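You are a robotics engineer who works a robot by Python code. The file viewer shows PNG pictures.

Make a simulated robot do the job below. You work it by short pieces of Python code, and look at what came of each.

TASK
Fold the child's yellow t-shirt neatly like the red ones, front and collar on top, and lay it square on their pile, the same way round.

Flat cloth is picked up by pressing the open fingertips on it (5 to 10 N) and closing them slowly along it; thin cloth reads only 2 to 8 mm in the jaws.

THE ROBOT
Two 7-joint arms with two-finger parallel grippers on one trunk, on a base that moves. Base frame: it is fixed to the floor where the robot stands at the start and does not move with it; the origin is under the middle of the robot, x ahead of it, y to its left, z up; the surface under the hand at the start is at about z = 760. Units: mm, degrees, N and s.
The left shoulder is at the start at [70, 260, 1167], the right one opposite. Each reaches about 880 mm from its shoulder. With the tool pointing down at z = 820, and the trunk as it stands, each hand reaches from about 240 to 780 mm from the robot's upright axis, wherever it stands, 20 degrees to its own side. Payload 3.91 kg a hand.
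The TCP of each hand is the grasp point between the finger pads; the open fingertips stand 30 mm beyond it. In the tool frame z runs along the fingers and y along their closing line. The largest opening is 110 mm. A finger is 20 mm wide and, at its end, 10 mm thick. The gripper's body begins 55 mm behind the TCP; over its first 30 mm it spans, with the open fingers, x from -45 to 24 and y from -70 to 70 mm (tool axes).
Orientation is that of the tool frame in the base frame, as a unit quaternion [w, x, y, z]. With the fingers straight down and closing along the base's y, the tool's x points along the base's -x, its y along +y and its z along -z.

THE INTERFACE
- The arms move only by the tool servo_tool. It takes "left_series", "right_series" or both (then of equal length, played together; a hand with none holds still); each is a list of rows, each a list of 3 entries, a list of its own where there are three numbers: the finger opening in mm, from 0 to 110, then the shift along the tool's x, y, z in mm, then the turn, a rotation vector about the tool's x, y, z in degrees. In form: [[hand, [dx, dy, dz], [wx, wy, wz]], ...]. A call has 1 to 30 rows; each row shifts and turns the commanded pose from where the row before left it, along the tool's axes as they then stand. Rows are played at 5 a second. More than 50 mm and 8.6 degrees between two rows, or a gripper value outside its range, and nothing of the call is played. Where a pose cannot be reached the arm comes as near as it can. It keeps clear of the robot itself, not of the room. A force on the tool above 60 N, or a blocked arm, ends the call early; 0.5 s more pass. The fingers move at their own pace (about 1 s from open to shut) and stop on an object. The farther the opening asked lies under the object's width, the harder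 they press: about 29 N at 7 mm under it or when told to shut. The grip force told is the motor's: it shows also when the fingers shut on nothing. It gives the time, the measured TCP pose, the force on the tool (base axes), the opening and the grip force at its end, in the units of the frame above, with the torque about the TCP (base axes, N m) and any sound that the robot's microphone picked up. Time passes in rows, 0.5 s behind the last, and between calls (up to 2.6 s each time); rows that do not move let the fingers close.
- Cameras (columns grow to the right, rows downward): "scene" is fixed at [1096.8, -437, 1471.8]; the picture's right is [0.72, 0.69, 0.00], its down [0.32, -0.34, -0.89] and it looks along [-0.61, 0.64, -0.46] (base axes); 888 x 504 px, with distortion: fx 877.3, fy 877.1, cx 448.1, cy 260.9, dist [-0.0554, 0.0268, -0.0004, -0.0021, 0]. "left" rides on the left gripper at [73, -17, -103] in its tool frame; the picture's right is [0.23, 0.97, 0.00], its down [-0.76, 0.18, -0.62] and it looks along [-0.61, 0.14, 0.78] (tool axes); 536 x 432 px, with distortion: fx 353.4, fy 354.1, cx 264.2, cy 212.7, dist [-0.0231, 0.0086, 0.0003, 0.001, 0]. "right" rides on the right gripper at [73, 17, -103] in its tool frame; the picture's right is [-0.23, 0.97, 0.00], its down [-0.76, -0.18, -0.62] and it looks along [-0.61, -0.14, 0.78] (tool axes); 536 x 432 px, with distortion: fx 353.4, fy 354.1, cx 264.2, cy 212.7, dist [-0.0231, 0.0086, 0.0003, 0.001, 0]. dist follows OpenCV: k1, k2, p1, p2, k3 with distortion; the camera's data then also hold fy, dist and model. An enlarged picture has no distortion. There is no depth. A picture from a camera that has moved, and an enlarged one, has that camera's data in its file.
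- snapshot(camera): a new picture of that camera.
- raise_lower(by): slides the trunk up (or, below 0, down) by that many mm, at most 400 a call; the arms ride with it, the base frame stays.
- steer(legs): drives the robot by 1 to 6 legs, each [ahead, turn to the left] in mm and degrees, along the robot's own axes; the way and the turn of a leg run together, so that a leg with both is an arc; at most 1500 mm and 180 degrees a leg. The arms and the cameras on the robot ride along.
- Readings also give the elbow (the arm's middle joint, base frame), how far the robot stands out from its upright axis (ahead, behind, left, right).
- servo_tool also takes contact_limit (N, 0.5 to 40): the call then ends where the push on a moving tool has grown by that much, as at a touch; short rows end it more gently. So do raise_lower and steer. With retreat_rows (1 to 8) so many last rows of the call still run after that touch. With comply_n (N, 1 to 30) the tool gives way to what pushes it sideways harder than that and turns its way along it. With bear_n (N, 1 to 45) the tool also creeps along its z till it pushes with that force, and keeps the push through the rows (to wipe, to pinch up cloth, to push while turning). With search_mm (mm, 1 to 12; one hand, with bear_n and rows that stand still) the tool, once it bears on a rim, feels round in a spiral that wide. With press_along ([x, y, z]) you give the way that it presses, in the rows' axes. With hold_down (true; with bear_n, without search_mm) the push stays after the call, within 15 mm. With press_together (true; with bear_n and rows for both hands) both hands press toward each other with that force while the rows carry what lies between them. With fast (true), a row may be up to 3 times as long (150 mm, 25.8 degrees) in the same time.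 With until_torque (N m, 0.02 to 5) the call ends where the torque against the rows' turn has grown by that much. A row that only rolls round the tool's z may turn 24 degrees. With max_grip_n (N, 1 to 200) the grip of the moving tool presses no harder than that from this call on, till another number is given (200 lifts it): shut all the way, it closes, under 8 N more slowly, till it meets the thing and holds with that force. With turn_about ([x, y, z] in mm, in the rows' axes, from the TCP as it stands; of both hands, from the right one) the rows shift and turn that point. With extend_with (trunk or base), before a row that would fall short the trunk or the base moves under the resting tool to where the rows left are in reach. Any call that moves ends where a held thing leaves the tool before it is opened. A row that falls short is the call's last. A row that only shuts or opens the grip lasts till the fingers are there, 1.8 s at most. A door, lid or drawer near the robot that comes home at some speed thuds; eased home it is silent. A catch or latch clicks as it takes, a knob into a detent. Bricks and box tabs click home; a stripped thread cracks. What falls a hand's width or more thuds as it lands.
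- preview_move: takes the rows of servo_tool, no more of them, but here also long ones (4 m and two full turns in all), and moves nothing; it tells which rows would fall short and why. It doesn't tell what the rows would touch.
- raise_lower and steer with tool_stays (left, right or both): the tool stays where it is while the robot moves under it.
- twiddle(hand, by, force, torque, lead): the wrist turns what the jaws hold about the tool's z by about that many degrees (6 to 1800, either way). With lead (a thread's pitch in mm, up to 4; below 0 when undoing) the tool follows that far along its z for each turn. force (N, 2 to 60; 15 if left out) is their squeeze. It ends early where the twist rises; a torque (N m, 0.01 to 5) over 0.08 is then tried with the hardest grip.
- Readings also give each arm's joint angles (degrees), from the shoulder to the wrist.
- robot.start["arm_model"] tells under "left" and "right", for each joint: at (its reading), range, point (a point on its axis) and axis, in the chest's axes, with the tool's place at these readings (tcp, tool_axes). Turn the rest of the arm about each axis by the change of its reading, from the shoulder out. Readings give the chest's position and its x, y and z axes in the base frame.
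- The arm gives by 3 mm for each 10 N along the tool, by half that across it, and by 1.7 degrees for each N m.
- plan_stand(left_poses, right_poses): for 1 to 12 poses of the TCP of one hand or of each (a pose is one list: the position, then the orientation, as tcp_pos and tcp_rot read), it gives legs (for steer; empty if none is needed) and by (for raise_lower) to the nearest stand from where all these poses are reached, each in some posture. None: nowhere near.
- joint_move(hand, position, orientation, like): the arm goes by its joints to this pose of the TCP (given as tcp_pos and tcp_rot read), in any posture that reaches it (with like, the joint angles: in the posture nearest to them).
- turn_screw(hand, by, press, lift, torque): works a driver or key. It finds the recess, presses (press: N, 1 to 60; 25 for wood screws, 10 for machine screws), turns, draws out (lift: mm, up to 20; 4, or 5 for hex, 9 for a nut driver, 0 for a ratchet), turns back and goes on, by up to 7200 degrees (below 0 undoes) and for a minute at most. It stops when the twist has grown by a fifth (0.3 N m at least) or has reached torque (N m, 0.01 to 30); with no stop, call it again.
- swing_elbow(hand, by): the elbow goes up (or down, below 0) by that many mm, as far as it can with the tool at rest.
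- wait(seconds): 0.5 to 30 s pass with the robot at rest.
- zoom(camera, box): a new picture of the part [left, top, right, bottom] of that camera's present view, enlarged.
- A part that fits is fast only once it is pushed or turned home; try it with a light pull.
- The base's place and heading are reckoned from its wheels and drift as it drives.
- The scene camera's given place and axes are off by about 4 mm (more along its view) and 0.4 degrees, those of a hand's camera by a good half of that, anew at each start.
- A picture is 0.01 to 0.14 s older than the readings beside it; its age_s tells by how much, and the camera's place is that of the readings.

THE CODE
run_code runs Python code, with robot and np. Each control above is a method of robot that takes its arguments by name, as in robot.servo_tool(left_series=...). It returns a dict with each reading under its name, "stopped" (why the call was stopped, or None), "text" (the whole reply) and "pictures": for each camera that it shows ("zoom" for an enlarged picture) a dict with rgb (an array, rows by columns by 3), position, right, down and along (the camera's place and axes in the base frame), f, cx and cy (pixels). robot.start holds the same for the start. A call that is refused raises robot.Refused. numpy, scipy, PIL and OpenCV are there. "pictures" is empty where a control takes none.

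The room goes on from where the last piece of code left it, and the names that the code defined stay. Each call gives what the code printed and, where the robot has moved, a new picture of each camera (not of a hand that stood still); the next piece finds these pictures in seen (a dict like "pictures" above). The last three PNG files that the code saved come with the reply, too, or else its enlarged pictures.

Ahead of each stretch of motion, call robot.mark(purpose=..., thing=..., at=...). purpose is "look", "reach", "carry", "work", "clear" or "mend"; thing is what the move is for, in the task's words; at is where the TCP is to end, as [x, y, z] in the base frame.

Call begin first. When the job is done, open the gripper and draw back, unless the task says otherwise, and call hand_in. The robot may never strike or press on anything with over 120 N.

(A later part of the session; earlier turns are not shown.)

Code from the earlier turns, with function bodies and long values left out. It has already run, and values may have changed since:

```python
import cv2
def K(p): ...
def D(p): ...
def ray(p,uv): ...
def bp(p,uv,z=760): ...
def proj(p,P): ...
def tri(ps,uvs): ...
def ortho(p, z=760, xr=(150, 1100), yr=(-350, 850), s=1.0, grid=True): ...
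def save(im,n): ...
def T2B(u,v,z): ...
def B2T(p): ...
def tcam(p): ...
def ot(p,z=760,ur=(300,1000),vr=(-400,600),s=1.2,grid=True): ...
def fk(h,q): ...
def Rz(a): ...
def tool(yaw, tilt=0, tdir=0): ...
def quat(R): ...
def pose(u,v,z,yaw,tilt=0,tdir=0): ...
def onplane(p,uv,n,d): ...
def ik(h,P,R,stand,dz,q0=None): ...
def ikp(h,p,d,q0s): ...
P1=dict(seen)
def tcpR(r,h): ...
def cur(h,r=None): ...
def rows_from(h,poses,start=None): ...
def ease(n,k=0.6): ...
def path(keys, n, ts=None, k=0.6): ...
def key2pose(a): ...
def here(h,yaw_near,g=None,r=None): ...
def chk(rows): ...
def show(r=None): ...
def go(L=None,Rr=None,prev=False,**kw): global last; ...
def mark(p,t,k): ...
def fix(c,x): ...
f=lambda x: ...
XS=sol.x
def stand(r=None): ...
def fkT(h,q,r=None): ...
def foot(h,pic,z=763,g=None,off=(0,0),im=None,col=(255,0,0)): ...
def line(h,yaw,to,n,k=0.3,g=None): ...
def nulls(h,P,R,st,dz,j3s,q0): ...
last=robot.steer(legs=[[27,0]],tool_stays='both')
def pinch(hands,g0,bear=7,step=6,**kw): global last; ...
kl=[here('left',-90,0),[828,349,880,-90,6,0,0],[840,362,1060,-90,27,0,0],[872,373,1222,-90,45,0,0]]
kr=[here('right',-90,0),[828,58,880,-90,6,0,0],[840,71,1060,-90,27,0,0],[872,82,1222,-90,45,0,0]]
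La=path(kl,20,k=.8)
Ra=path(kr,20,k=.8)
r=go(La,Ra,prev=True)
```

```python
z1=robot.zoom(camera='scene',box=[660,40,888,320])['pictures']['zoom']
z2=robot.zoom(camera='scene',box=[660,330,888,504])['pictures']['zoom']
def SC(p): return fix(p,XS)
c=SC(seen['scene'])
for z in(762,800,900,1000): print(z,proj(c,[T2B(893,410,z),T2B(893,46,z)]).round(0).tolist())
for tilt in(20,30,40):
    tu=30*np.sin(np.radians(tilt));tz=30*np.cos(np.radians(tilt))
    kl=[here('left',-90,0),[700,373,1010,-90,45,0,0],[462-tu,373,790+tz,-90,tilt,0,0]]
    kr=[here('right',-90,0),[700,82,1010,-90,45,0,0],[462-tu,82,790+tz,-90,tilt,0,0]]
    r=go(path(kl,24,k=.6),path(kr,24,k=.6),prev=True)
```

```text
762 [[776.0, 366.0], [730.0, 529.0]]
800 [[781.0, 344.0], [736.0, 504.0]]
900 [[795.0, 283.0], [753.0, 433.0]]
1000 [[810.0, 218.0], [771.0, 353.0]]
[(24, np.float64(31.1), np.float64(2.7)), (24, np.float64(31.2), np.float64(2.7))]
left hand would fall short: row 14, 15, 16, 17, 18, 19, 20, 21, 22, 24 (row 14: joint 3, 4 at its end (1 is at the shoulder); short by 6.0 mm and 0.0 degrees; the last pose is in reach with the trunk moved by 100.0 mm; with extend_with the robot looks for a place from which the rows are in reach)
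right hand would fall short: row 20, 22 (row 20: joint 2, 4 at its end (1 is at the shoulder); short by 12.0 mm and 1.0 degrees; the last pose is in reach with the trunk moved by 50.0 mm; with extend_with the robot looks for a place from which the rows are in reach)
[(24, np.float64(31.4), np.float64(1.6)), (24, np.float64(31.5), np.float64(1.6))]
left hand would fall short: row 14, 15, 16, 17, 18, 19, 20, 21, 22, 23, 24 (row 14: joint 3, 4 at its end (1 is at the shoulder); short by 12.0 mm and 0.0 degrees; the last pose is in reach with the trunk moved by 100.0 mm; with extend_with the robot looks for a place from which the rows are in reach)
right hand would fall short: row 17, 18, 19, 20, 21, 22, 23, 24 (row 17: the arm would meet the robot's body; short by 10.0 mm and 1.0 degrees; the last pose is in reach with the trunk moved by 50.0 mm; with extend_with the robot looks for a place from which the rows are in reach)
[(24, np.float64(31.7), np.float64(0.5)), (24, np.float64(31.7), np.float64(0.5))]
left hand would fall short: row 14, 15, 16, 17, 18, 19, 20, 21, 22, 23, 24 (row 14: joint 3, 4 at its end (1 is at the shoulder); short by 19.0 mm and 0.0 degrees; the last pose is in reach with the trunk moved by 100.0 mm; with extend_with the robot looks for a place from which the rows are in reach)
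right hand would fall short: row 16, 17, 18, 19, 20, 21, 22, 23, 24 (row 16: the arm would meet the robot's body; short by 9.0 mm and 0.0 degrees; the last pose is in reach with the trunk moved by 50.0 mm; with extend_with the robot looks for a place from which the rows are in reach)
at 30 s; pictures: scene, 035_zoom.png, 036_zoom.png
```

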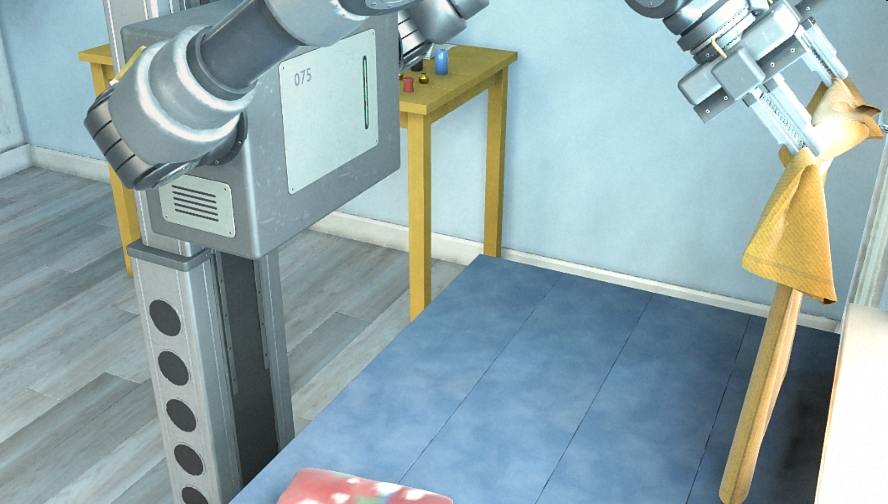

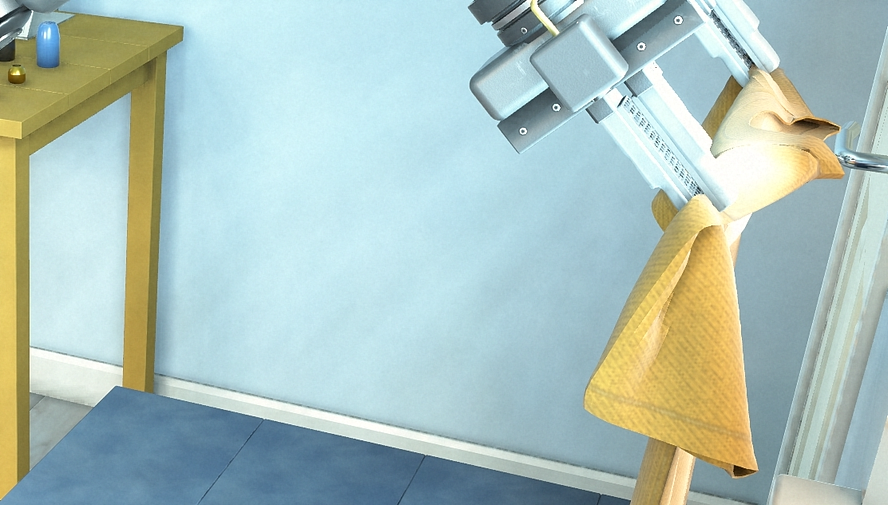

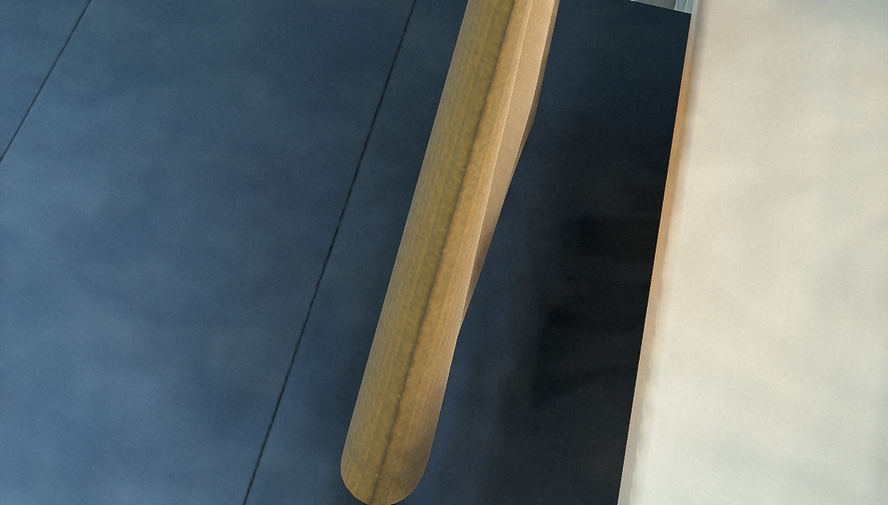

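```python
def tipkey(u,v,z,yaw,lu,lv,g):
    R=key2pose([0,0,0,yaw,lu,lv,g])[1];d=B2T(R[:,2])*30
    return [u-d[0],v-d[1],z-d[2],yaw,lu,lv,g]
st,dz=stand()
for dzz in(130,200,250):
  for tilt,hh in((45,30),(60,45),(75,60)):
    o=[]
    for h,v in(('left',373),('right',82)):
        P,R,g=key2pose(tipkey(475,v,762+hh,-90,tilt,0,0))
        e,q=ik(h,P,R,st,dzz,np.array([60,30,-90,120,-40,0,90 if h=='left' else -90]));o.append((e,q.tolist()))
    print(dzz,tilt,o)
```

```text
130 45 [(np.float64(0.0), [31.0, 34.0, -99.0, 127.0, -73.0, -110.0, 81.0]), (np.float64(0.0), [33.0, 19.0, -103.0, 120.0, -49.0, -111.0, -120.0])]
130 60 [(np.float64(0.0), [-47.0, -7.0, -7.0, 123.0, 5.0, -16.0, -100.0]), (np.float64(0.0), [-36.0, -1.0, -42.0, 115.0, 42.0, -13.0, 72.0])]
130 75 [(np.float64(0.0), [-45.0, 6.0, -21.0, 115.0, 22.0, 6.0, -93.0]), (np.float64(0.0), [-47.0, -15.0, -18.0, 109.0, 7.0, 11.0, 69.0])]
200 45 [(np.float64(0.0), [49.0, 17.0, -139.0, 112.0, -51.0, -103.0, 98.0]), (np.float64(0.0), [42.0, 10.0, -123.0, 106.0, -46.0, -102.0, -103.0])]
200 60 [(np.float64(0.0), [-34.0, 15.0, -36.0, 107.0, 38.0, -10.0, -85.0]), (np.float64(0.0), [-42.0, -19.0, -12.0, 102.0, 7.0, -1.0, 68.0])]
200 75 [(np.float64(0.0), [-32.0, 17.0, -43.0, 98.0, 47.0, 11.0, -78.0]), (np.float64(0.0), [-40.0, -14.0, -14.0, 94.0, 7.0, 21.0, 73.0])]
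250 45 [(np.float64(1.0), [46.0, 9.0, -145.0, 99.0, -63.0, -97.0, 117.0]), (np.float64(0.0), [44.0, 3.0, -138.0, 95.0, -35.0, -94.0, -98.0])]
250 60 [(np.float64(0.0), [-32.0, 12.0, -32.0, 96.0, 33.0, -3.0, -81.0]), (np.float64(0.0), [36.0, 0.0, -135.0, 86.0, -55.0, -111.0, -80.0])]
250 75 [(np.float64(0.0), [-28.0, 14.0, -43.0, 84.0, 48.0, 16.0, -71.0]), (np.float64(0.0), [-36.0, -18.0, -4.0, 81.0, -4.0, 28.0, 69.0])]
at 30 s; pictures: none, as the robot has not moved
```

```python
import io,contextlib
def prev(L=None,Rr=None):
    a={}
    if L is not None:a['left_series']=rows_from('left',L)
    if Rr is not None:a['right_series']=rows_from('right',Rr)
    t=robot.preview_move(**a)['text'];return t
for back in(220,270,320):
  for tilt in(75,90,105):
    k=lambda h,v:[here(h,-90,0),tipkey(620+back,v,900,-90,55,0,0),tipkey(400+back,v,790,-90,tilt,0,0)]
    t=prev(path(k('left',373),24),path(k('right',82),24));print(back,tilt,t[:420])
im=seen['scene']['rgb'].copy() if 'scene' in seen else None
c=SC(seen['scene'])
for z,col in((0,(255,0,0)),(280,(0,255,0))):
    a=np.radians(np.arange(0,361,10));pts=[T2B(-130+280*np.cos(t),173+280*np.sin(t),z) for t in a]
    cv2.polylines(im,[proj(c,pts).round().astype(np.int32)],False,col,1)
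save(im,'a.png')
save(ot(P1['left'],0,(-900,600),(-300,1400),.55),'b.png')
```

```text
220 75 left hand would fall short: row 23, 24 (row 23: joint 3, 6 at its end (1 is at the shoulder); short by 11.0 mm and 2.0 degrees; another posture of the arm reaches the last pose; with extend_with the robot looks for a place from which the rows are in reach)
right hand would fall short: row 18, 19, 20, 21, 22, 23, 24 (row 18: joint 3, 5 at its end (1 is at the shoulder); short by 19.0 mm and 2.0 degrees; another postur
220 90 left hand would fall short: row 21, 22, 23, 24 (row 21: joint 3, 6 at its end (1 is at the shoulder); short by 16.0 mm and 3.0 degrees; another posture of the arm reaches the last pose; with extend_with the robot looks for a place from which the rows are in reach)
right hand would fall short: row 17, 18, 19, 20, 21, 22, 23, 24 (row 17: joint 3, 5 at its end (1 is at the shoulder); short by 10.0 mm and 1.0 degrees; an
220 105 left hand would fall short: row 20, 21, 22, 23, 24 (row 20: joint 3, 6 at its end (1 is at the shoulder); short by 22.0 mm and 5.0 degrees; another posture of the arm reaches the last pose; with extend_with the robot looks for a place from which the rows are in reach)
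right hand would fall short: row 20, 21, 22, 23, 24 (row 20: joint 6 at its end (1 is at the shoulder); short by 14.0 mm and 3.0 degrees; another postu
270 75 left hand would fall short: row 20 (row 20: joint 3, 5 at its end (1 is at the shoulder); short by 29.0 mm and 2.0 degrees; another posture of the arm reaches the last pose; with extend_with the robot looks for a place from which the rows are in reach)
270 90 left hand would fall short: row 19 (row 19: joint 3, 5 at its end (1 is at the shoulder); short by 27.0 mm and 4.0 degrees; another posture of the arm reaches the last pose; with extend_with the robot looks for a place from which the rows are in reach)
right hand would fall short: row 23, 24 (row 23: joint 3, 6 at its end (1 is at the shoulder); short by 16.0 mm and 2.0 degrees; another posture of the arm reaches the
270 105 left hand would fall short: row 18 (row 18: joint 3, 5 at its end (1 is at the shoulder); short by 16.0 mm and 3.0 degrees; another posture of the arm reaches the last pose; with extend_with the robot looks for a place from which the rows are in reach)
right hand would fall short: row 21, 22, 23, 24 (row 21: joint 3, 6 at its end (1 is at the shoulder); short by 7.0 mm and 1.0 degrees; another posture of the arm reac
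320 75 left hand would fall short: row 21 (row 21: joint 3, 5 at its end (1 is at the shoulder); short by 11.0 mm and 1.0 degrees; another posture of the arm reaches the last pose; with extend_with the robot looks for a place from which the rows are in reach)
320 90 every row is in reach
320 105 right hand would fall short: row 23, 24 (row 23: joint 3, 6 at its end (1 is at the shoulder); short by 19.0 mm and 4.0 degrees; another posture of the arm reaches the last pose; with extend_with the robot looks for a place from which the rows are in reach)
at 30 s; pictures: scene, a.png, b.png
```

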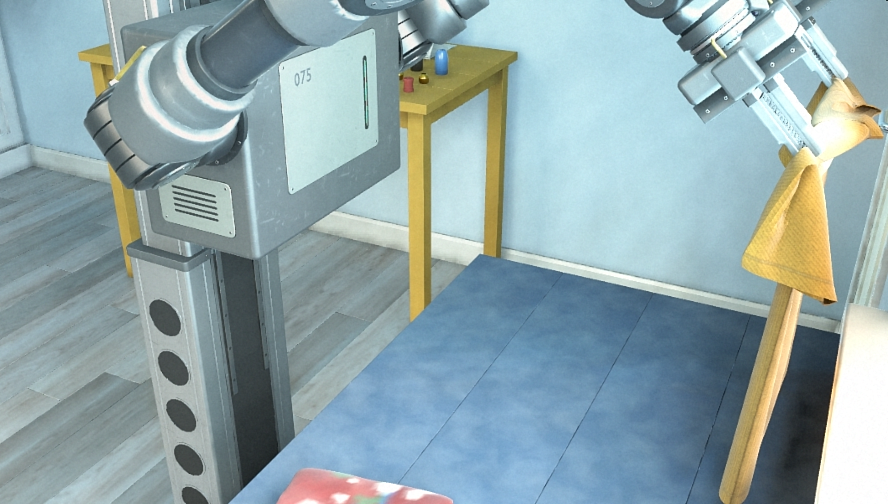

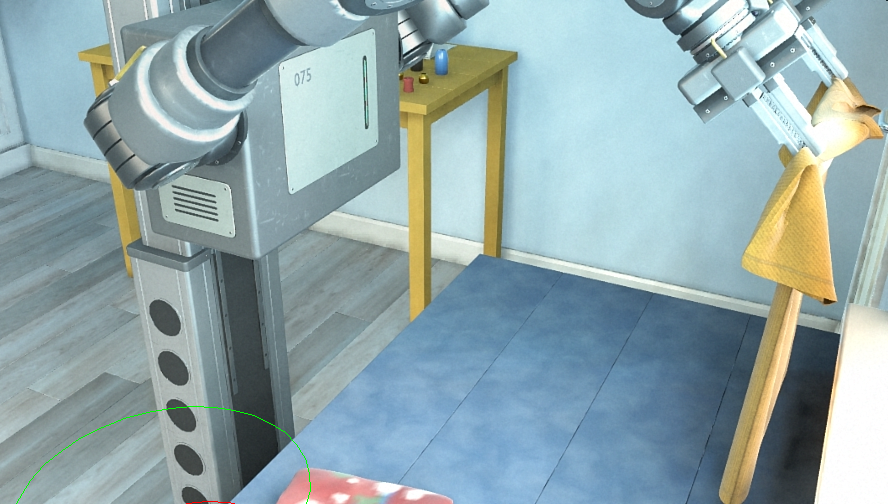

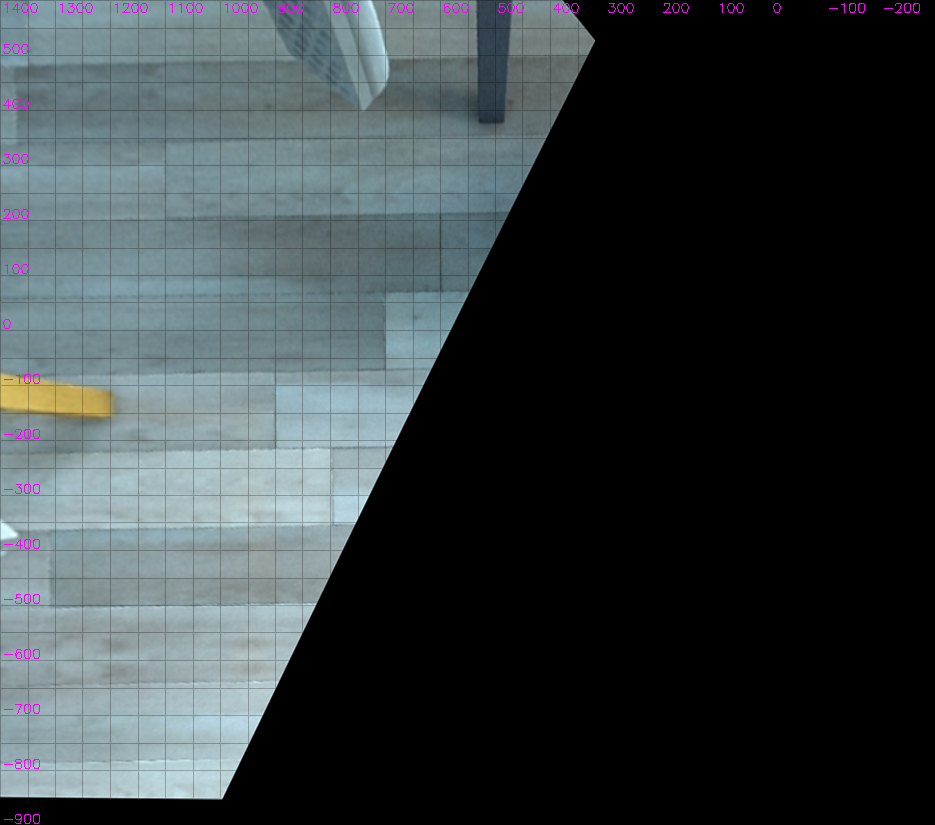

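```python
mark("work","yellow t-shirt",tipkey(650,373,950,-90,55,0,0))
k=lambda h,v:[here(h,-90,0),tipkey(878,v,1165,-90,46,0,0),tipkey(650,v,950,-90,56,0,0)]
La=path(k('left',373),16,k=.8);Ra=path(k('right',82),16,k=.8)
t=prev(La,Ra);print(t)
if 'short' not in t: go(La,Ra)
```

```text
left hand would fall short: row 13, 14, 15, 16 (row 13: joint 3, 4 at its end (1 is at the shoulder); short by 14.0 mm and 1.0 degrees; the last pose is in reach with the trunk moved by 100.0 mm; with extend_with the robot looks for a place from which the rows are in reach)
right hand would fall short: row 14, 15, 16 (row 14: the arm would meet the robot's body; short by 10.0 mm and 0.0 degrees; the last pose is in reach with the trunk moved by 50.0 mm; with extend_with the robot looks for a place from which the rows are in reach)
at 30 s; pictures: scene
```

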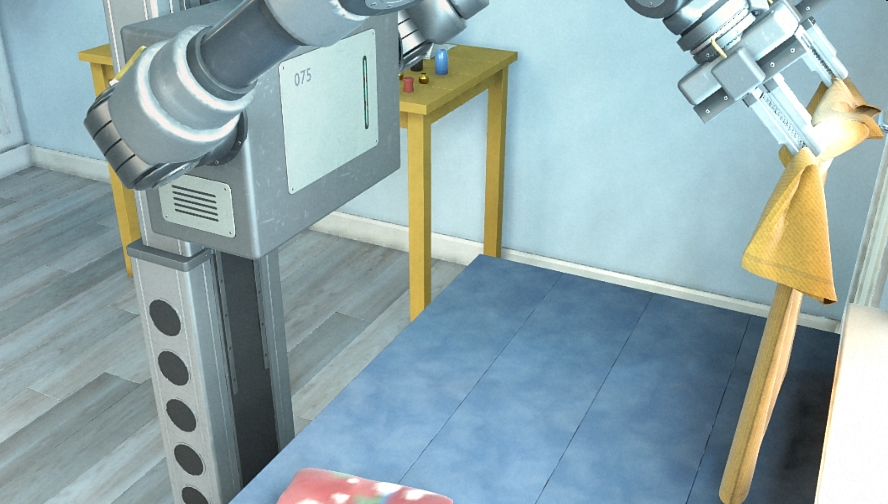

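```python
for um,zm,tl in((715,1000,50),(730,1010,58),(745,1020,62)):
    k=lambda h,v:[here(h,-90,0),tipkey(880,v,1165,-90,46,0,0),tipkey(um,v,zm,-90,tl,0,0)]
    print(um,'A',prev(path(k('left',373),13,k=.8),path(k('right',82),13,k=.8))[:200])
    for back in(320,340):
        k=lambda h,v:[here(h,-90,0),tipkey(um+back,v,zm,-90,tl,0,0),tipkey(480+back,v,830,-90,78,0,0),tipkey(400+back,v,790,-90,90,0,0)]
        ts=[0,.33,.83,1]
        print('   ',back,prev(path(k('left',373),30,ts,0),path(k('right',82),30,ts,0))[:500])
```

```text
715 A every row is in reach
    320 left hand would fall short: row 24 (row 24: joint 3, 5 at its end (1 is at the shoulder); short by 3.0 mm and 0.0 degrees; another posture of the arm reaches the last pose; with extend_with the robot looks for a place from which the rows are in reach)
    340 left hand would fall short: row 25 (row 25: joint 3, 5 at its end (1 is at the shoulder); short by 7.0 mm and 1.0 degrees; another posture of the arm reaches the last pose; with extend_with the robot looks for a place from which the rows are in reach)
730 A every row is in reach
    320 left hand would fall short: row 24 (row 24: joint 3, 5 at its end (1 is at the shoulder); short by 5.0 mm and 0.0 degrees; another posture of the arm reaches the last pose; with extend_with the robot looks for a place from which the rows are in reach)
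    340 every row is in reach
745 A every row is in reach
    320 left hand would fall short: row 24 (row 24: joint 3, 5 at its end (1 is at the shoulder); short by 5.0 mm and 0.0 degrees; another posture of the arm reaches the last pose; with extend_with the robot looks for a place from which the rows are in reach)
    340 every row is in reach
at 30 s; pictures: scene
```

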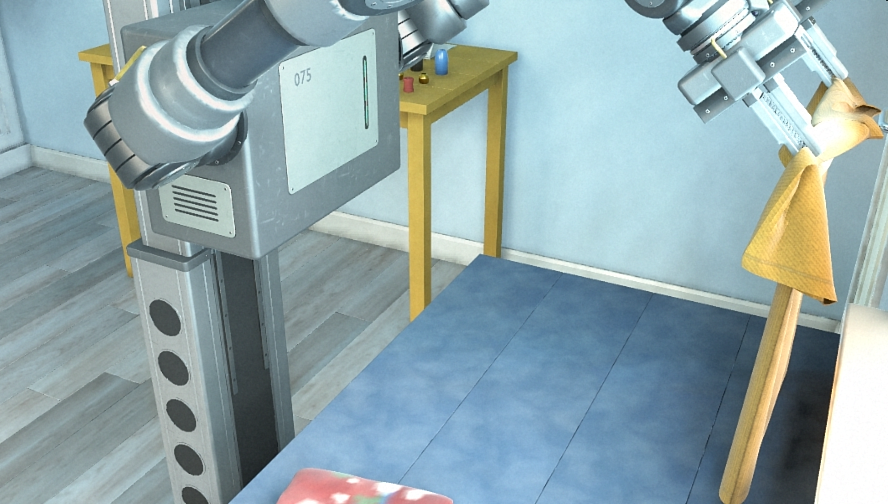

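```python
mark("work","yellow t-shirt",tipkey(725,373,1008,-90,58,0,0))
k=lambda h,v:[here(h,-90,0),tipkey(880,v,1165,-90,46,0,0),tipkey(725,v,1008,-90,58,0,0)]
La=path(k('left',373),13,k=.8);Ra=path(k('right',82),13,k=.8)
t=prev(La,Ra);print(t)
if 'short' not in t:
    go(La,Ra)
    last=robot.steer(legs=[[-345,0]],tool_stays='both');show();print(stand())
```

```text
every row is in reach
[(13, np.float64(28.0), np.float64(1.5)), (13, np.float64(28.1), np.float64(1.5))]
t 33.3 stopped None chest z 1167.9
left [700.4, 372.1, 1024.2, -89.9, 58.0, 0.2, 3.4] F [-1.0, -0.3, -0.9] grip 29.3 q [126.2, 8.8, -137.7, 140.8, -74.2, -52.1, 134.4]
right [699.5, 82.8, 1024.2, -90.3, 58.0, -0.2, 4.0] F [0.5, 1.4, 0.5] grip 18.9 q [127.7, -10.1, -131.0, 130.6, -74.0, -39.4, -37.7]
["left joints allow a turn about the tool's z of: [300.0, -40.0]", "right joints allow a turn about the tool's z of: [210.0, -130.0]"]
t 41.0 stopped None chest z 1167.1
left [711.7, 381.2, 1023.1, -89.3, 57.9, 0.9, 3.4] F [-0.9, -0.6, -0.7] grip 29.1 q [102.1, 9.8, -128.5, 48.8, -29.1, -11.1, 50.1]
right [713.9, 91.7, 1023.6, -89.6, 57.9, 0.6, 4.0] F [0.4, 1.2, 0.1] grip 19.0 q [100.2, -8.4, -139.1, 33.6, -31.1, -2.2, -117.5]
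[]
((np.float64(-160.10431158745376), np.float64(174.94110269204182), np.float64(0.08336648856030493)), np.float64(0.09999999999990905))
at 41 s; pictures: scene, right, left
```

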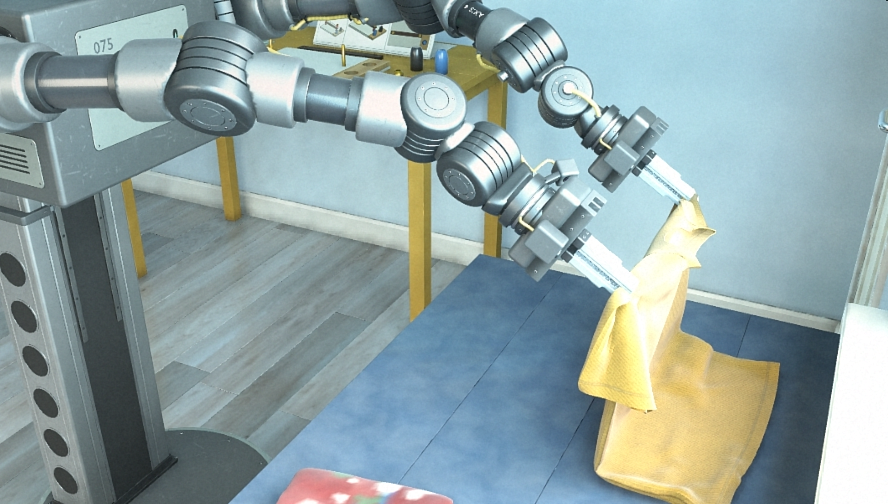

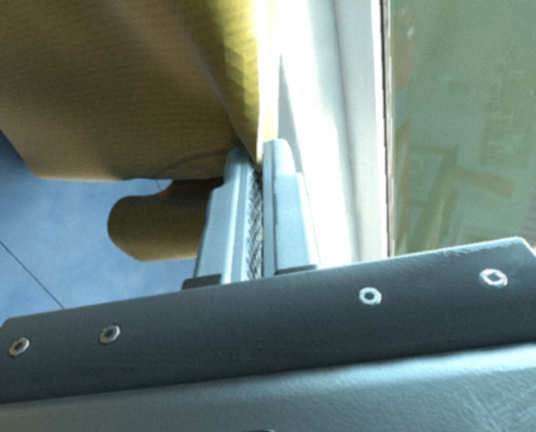

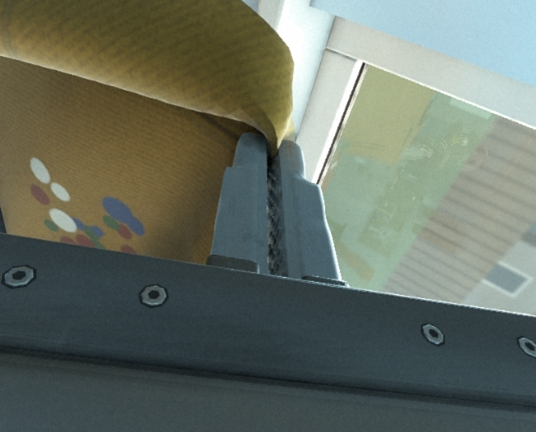

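```python
def clear(poses,edge=352,top=762):
    m=1e9
    for P,R,g in poses:
        pts=[[x,y,z] for x in(-50,24) for y in(-70,70) for z in(-55,-85,-120)]+[[88,y,-103] for y in(-35,35)]+[[x,y,-190] for x in(-60,60) for y in(-60,60)]
        Q=B2T(P+np.array(pts)@R.T)
        d=np.where(Q[:,0]>edge,Q[:,2]-top,np.hypot(edge-Q[:,0],np.maximum(Q[:,2]-top,0)));m=min(m,d.min())
    return round(float(m),1)
mark("work","yellow t-shirt",tipkey(422,374,815,-90,88,0,0))
k=lambda h,v:[here(h,-90,0),tipkey(600,v+1,895,-90,64,0,0),tipkey(490,v,838,-90,74,0,0),tipkey(422,v,818,-90,88,0,0)]
La=path(k('left',374),20,k=.7);Ra=path(k('right',84),20,k=.7)
t=prev(La,Ra);print(t,clear(La),clear(Ra))
if 'short' not in t and clear(La)>10: go(La,Ra)
```

```text
every row is in reach 4.3 4.3
at 41 s; pictures: scene
```

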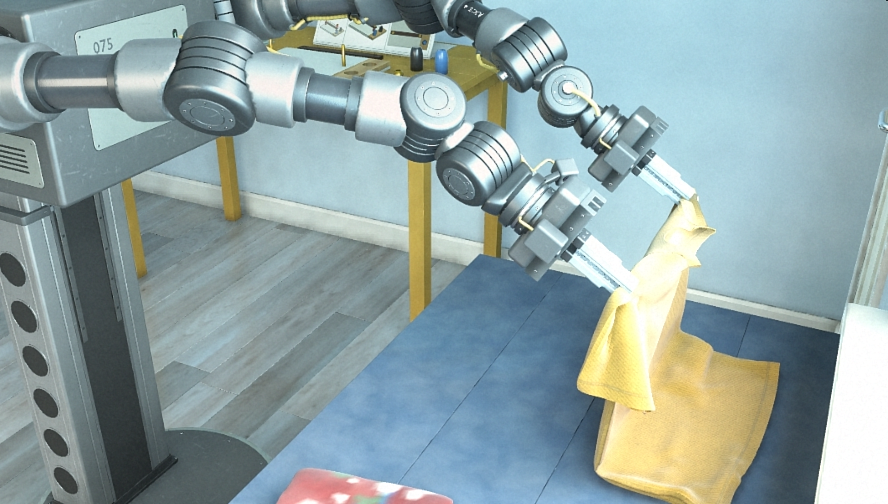

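```python
k=lambda h,v:[here(h,-90,0),tipkey(600,v+1,898,-90,63,0,0),tipkey(490,v,846,-90,72,0,0),tipkey(420,v,828,-90,86,0,0)]
La=path(k('left',374),20,k=.7);Ra=path(k('right',84),20,k=.7)
t=prev(La,Ra);print(t,clear(La),clear(Ra))
if 'short' not in t and clear(La)>10: go(La,Ra)
```

```text
every row is in reach 14.8 14.8
[(20, np.float64(25.4), np.float64(3.2)), (20, np.float64(25.5), np.float64(3.2))]
t 48.6 stopped None chest z 1167.0
left [389.5, 374.2, 830.2, -90.1, 86.3, -0.2, 3.2] F [-2.7, -1.2, -0.5] grip 28.7 q [11.4, 25.2, -56.1, 109.8, 55.0, -25.8, -80.6]
right [389.7, 83.9, 829.7, -90.2, 86.2, -0.2, 3.8] F [0.3, 1.2, 1.0] grip 18.3 q [74.2, 8.4, -126.7, 104.0, -45.2, -110.6, -98.9]
["left joints allow a turn about the tool's z of: [90.0, -270.0]", "right joints allow a turn about the tool's z of: [70.0, -80.0]"]
at 49 s; pictures: scene, right, left
```

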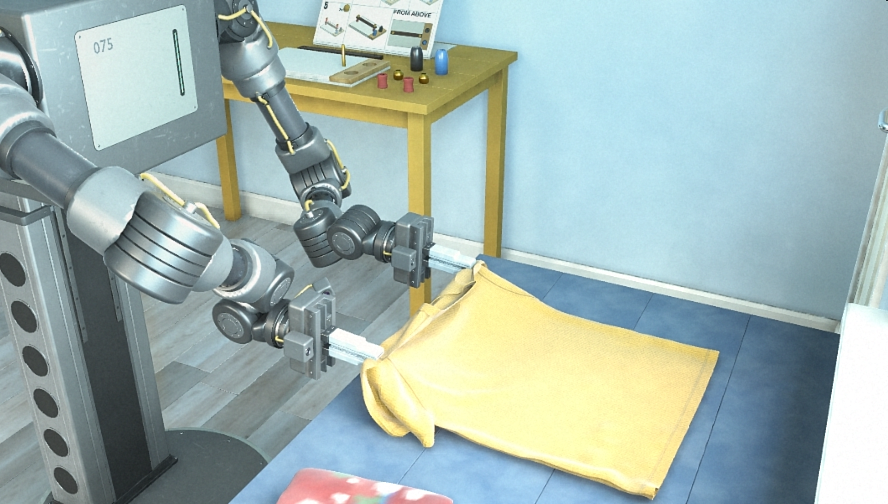

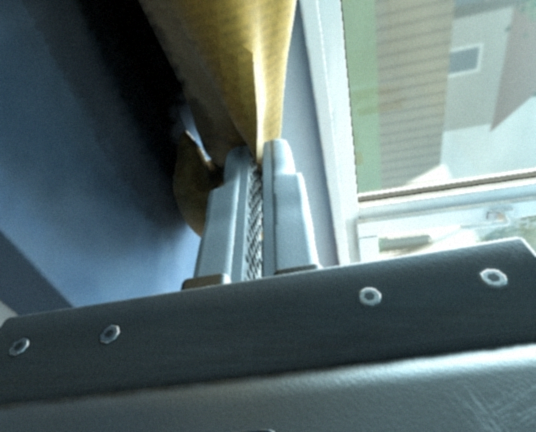

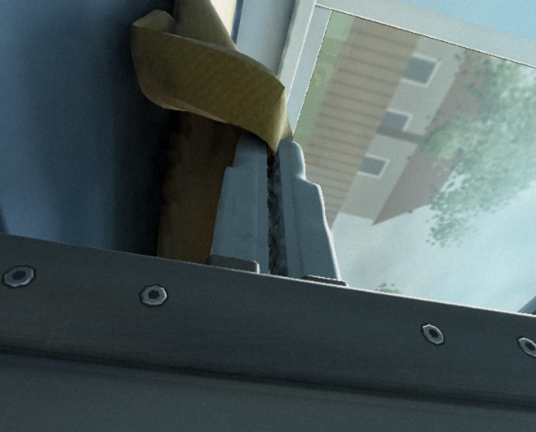

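```python
z1=robot.zoom(camera='scene',box=[320,240,580,460])['pictures']['zoom']
z2=robot.zoom(camera='scene',box=[340,320,500,460])['pictures']['zoom']
save(z1['rgb'],'a.png');save(z2['rgb'],'b.png')
save(ot(SC(seen['scene']),764,(300,950),(-120,600),1.4),'c.png')
```

```text
at 49 s; pictures: a.png, b.png, c.png
```

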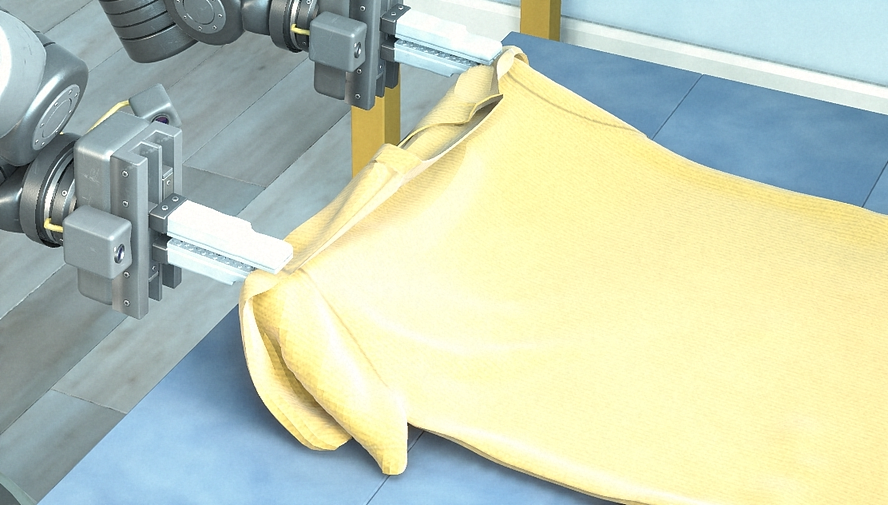

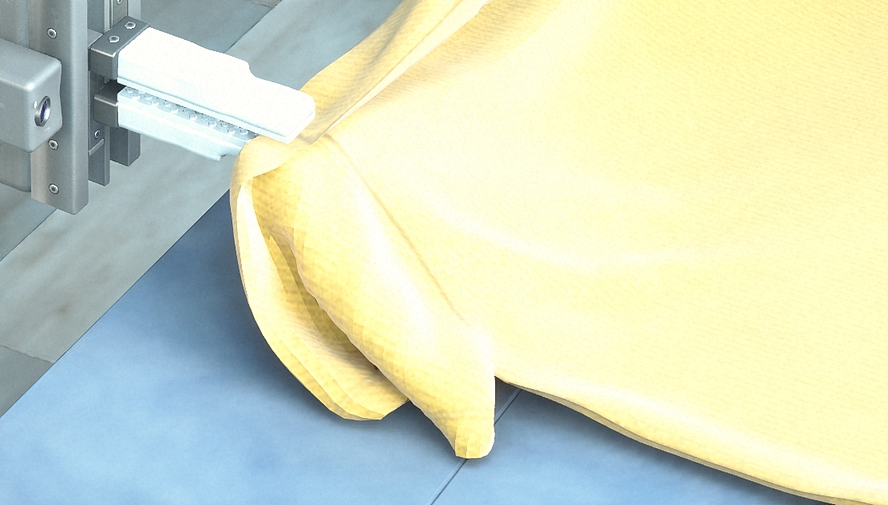

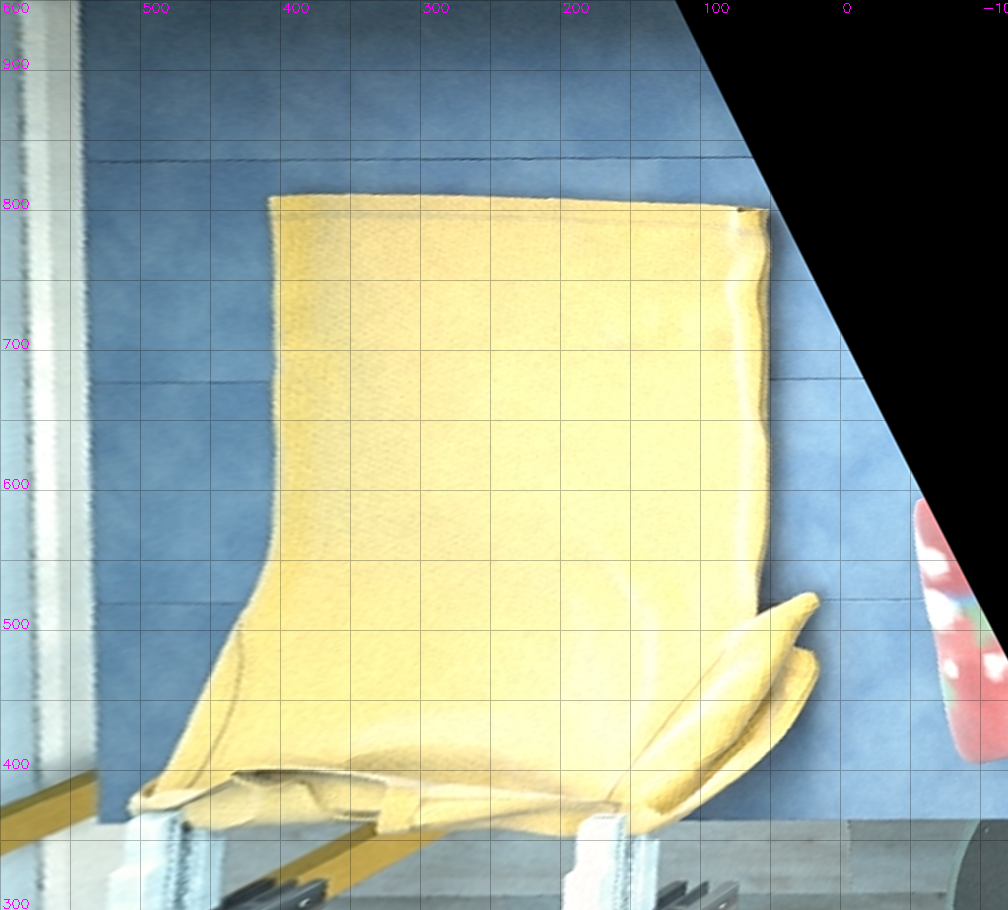

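```python
zl=robot.zoom(camera='left',box=[90,0,330,200])['pictures']['zoom']
zr=robot.zoom(camera='right',box=[90,0,330,260])['pictures']['zoom']
def br(im,g=.55): return (255*(im/255.)**g).astype('u1')
save(np.hstack([np.rot90(br(zl['rgb'])),np.rot90(br(zr['rgb']))]),'a.png')
print('left sleeve',B2T(bp(seen['left'],[(133,22),(135,75),(160,105),(160,10)],763)).round(0))
print('left cam',B2T(seen['left']['position']),'right cam',B2T(seen['right']['position']))
print('right sleeve',B2T(bp(seen['right'],[(180,135),(176,175),(195,235)],763)).round(0))
print('right sleeve scene',B2T(bp(SC(z2),[(475,457),(380,419),(345,417),(410,402)],763)).round(0))
print('edge',B2T(bp(seen['right'],[(0,232),(72,306)],761)).round(0))
```

```text
left sleeve [[444. 408. 763.]
 [446. 385. 763.]
 [490. 354. 763.]
 [481. 407. 763.]]
left cam [285.86985439 448.07558107 819.3       ] right cam [288.04713739 157.6804891  853.6       ]
right sleeve [[493.  69. 763.]
 [465.  57. 763.]
 [454.  17. 763.]]
right sleeve scene [[524.  18. 763.]
 [485.  21. 763.]
 [473.  16. 763.]
 [490.  34. 763.]]
edge [[356. 111. 761.]
 [357.  75. 761.]]
at 49 s; pictures: a.png
```

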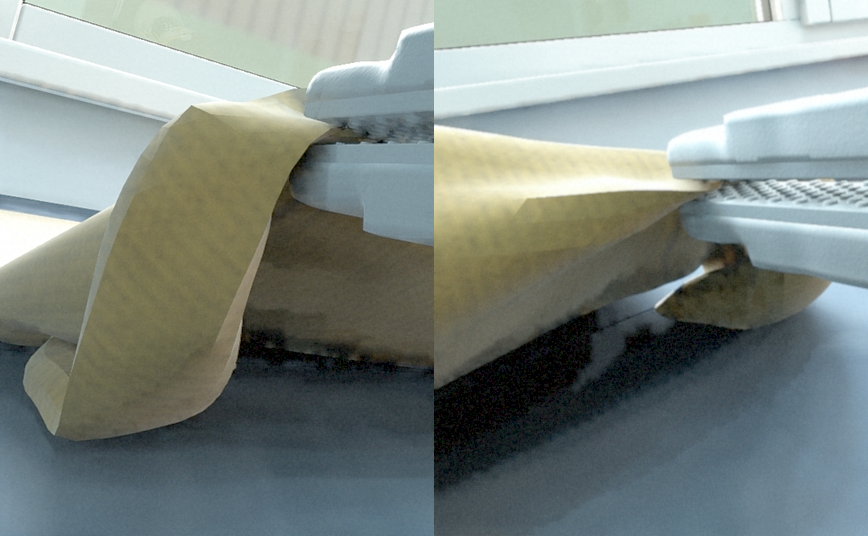

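```python
mark("mend","yellow t-shirt",tipkey(470,364,915,-90,76,0,0))
k=lambda h,v,z:[here(h,-90,0),tipkey(470,v,z,-90,76,0,0)]
La=path(k('left',362,915),6,k=.8);Ra=path(k('right',72,915),6,k=.8)
t=prev(La,Ra);print(t,clear(La),clear(Ra))
if 'short' not in t and clear(La)>10:
    go(La,Ra)
    z1=robot.zoom(camera='scene',box=[340,180,620,460])['pictures']['zoom']
```

```text
every row is in reach 21.5 21.3
[(6, np.float64(24.0), np.float64(2.3)), (6, np.float64(24.1), np.float64(2.3))]
t 50.7 stopped None chest z 1167.2
left [441.2, 361.8, 921.9, -89.9, 75.7, 0.2, 3.2] F [-1.8, -1.0, -0.5] grip 28.9 q [24.5, 20.4, -50.3, 117.5, 55.1, -55.9, -92.3]
right [441.5, 71.7, 922.7, -89.5, 76.0, 0.5, 3.8] F [0.3, 1.0, 0.7] grip 18.1 q [80.2, 20.9, -105.6, 112.9, -47.1, -92.0, -118.6]
["left joints allow a turn about the tool's z of: [90.0, -210.0]", "right joints allow a turn about the tool's z of: [340.0, -70.0]"]
at 51 s; pictures: scene, right, left, 078_zoom.png
```

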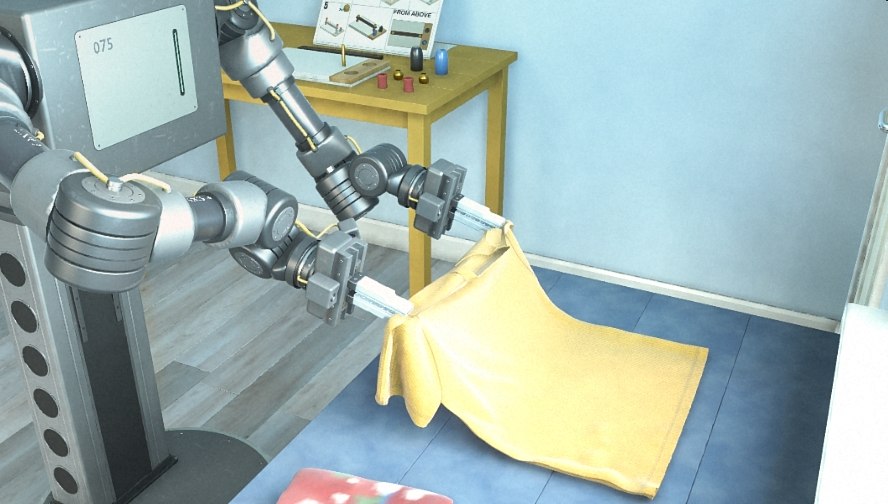

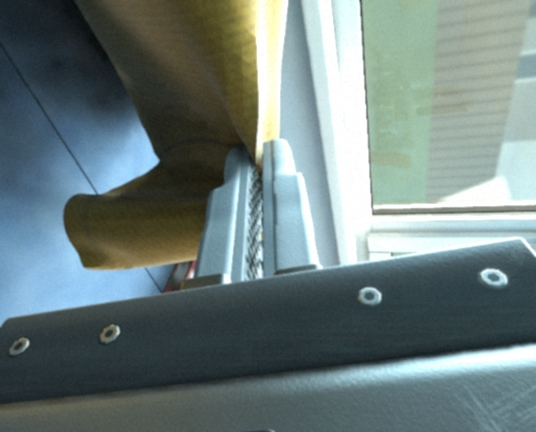

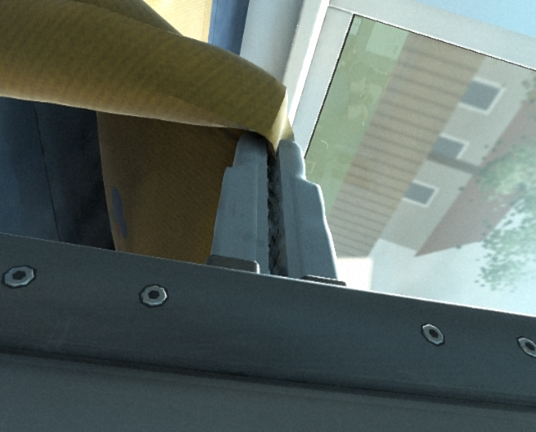

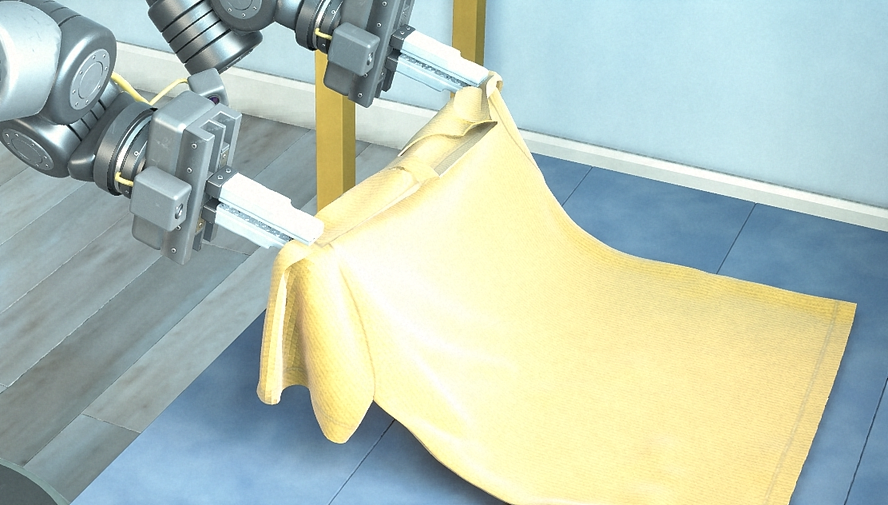

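```python
X,e=tri([SC(z1),seen['right']],[(268,402),(72,225)]);print(B2T(X),e)
mark("mend","yellow t-shirt",tipkey(418,175,800,-90,70,0,0))
kr=[here('right',-90,0),tipkey(466,80,888,-90,75,0,0),tipkey(447,140,845,-90,72,0,0),tipkey(418,176,795,-90,72,0,0)]
kl=[here('left',-90,0),tipkey(466,385,915,-90,76,0,0)]
Ra=path(kr,8,k=.6);La=path(kl,8,k=.6)
t=prev(La,Ra);print(t,clear(La),clear(Ra))
print([round(np.linalg.norm(a[0]-b[0])) for a,b in zip(La,Ra)])
if 'short' not in t and clear(Ra)>8:
    go(La,Ra)
    z1=robot.zoom(camera='scene',box=[340,180,620,460])['pictures']['zoom']
```

```text
[454.36866874  39.22112789 793.88789109] [7.5, 7.5]
every row is in reach 105.6 27.9
[289, 286, 273, 254, 244, 241, 242, 245]
[(8, np.float64(3.8), np.float64(0.1)), (8, np.float64(29.8), np.float64(1.3))]
t 53.4 stopped None chest z 1167.3
left [437.7, 385.0, 922.0, -90.1, 76.2, 0.2, 3.2] F [-1.5, -0.6, -0.9] grip 28.7 q [23.4, 24.9, -49.1, 119.1, 50.8, -55.8, -86.7]
right [389.5, 177.1, 804.2, -90.4, 71.9, -0.3, 3.8] F [0.5, 0.6, 0.7] grip 18.4 q [67.4, 2.5, -111.0, 95.5, -44.3, -97.1, -114.5]
["left joints allow a turn about the tool's z of: [90.0, -250.0]", "right joints allow a turn about the tool's z of: [350.0, -80.0]"]
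at 54 s; pictures: scene, right, left, 082_zoom.png
```

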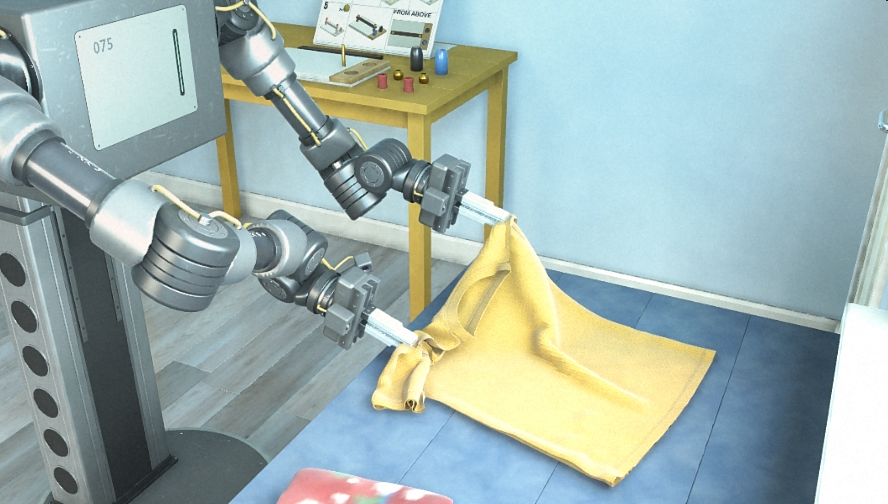

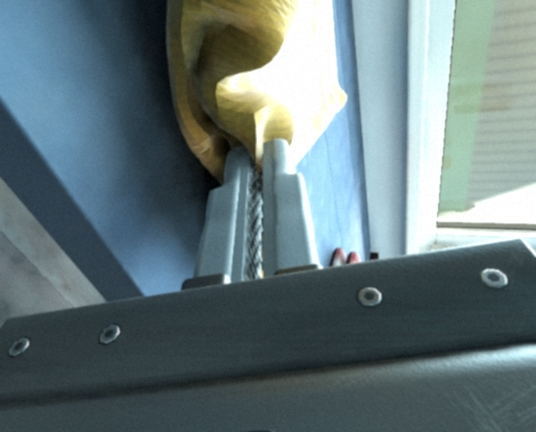

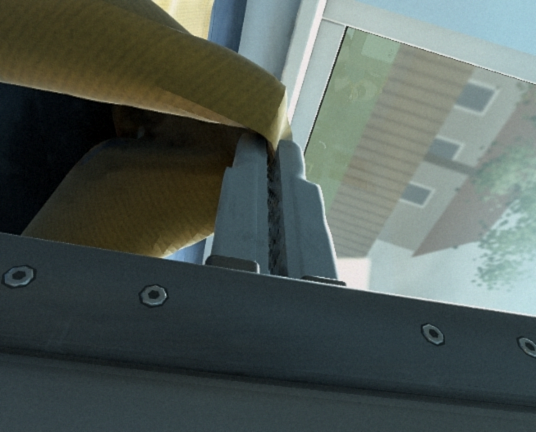

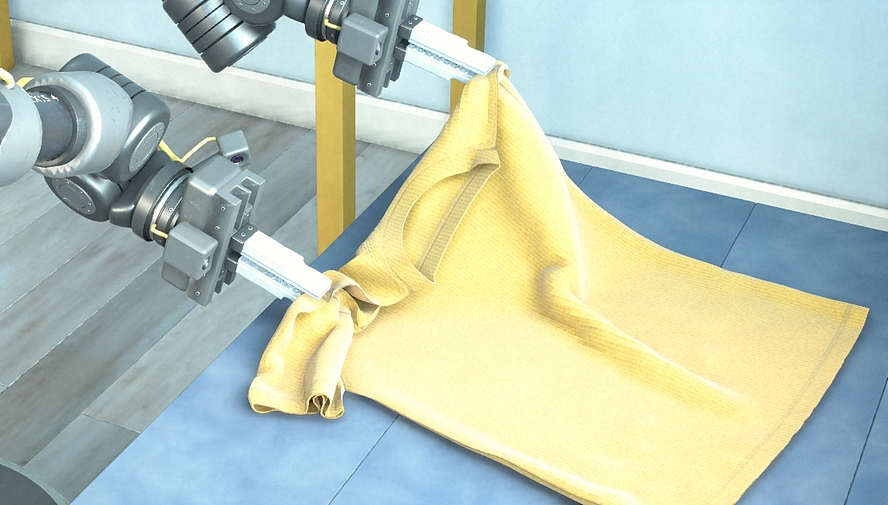

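```python
mark("mend","yellow t-shirt",tipkey(418,285,795,-90,72,0,0))
kl=[here('left',-90,0),tipkey(463,376,888,-90,75,0,0),tipkey(447,320,845,-90,72,0,0),tipkey(418,286,795,-90,72,0,0)]
kr=[here('right',-90,0),tipkey(414,150,786,-90,72,0,0),tipkey(410,80,785,-90,74,0,0)]
Ra=path(kr,8,k=.6);La=path(kl,8,k=.6)
t=prev(La,Ra);print(t,clear(La),clear(Ra))
print([round(np.linalg.norm(a[0]-b[0])) for a,b in zip(La,Ra)])
if 'short' not in t and min(clear(Ra),clear(La))>8:
    go(La,Ra)
    z1=robot.zoom(camera='scene',box=[340,220,620,480])['pictures']['zoom']
```

```text
every row is in reach 27.4 37.7
[242, 240, 231, 217, 209, 205, 205, 206]
[(8, np.float64(28.5), np.float64(1.3)), (8, np.float64(15.7), np.float64(0.5))]
t 56.1 stopped None chest z 1166.6
left [389.0, 285.2, 805.0, -89.9, 72.0, 0.0, 3.2] F [-1.4, -0.4, -0.2] grip 29.1 q [14.8, 11.3, -59.0, 106.4, 61.9, -41.1, -93.5]
right [381.0, 79.6, 793.5, -89.7, 73.8, -0.1, 3.8] F [0.0, 0.7, 1.0] grip 18.7 q [73.6, 10.8, -125.0, 105.6, -42.0, -99.4, -104.2]
["left joints allow a turn about the tool's z of: [90.0, -180.0]", "right joints allow a turn about the tool's z of: [300.0, -80.0]"]
at 56 s; pictures: scene, right, left, 086_zoom.png
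```

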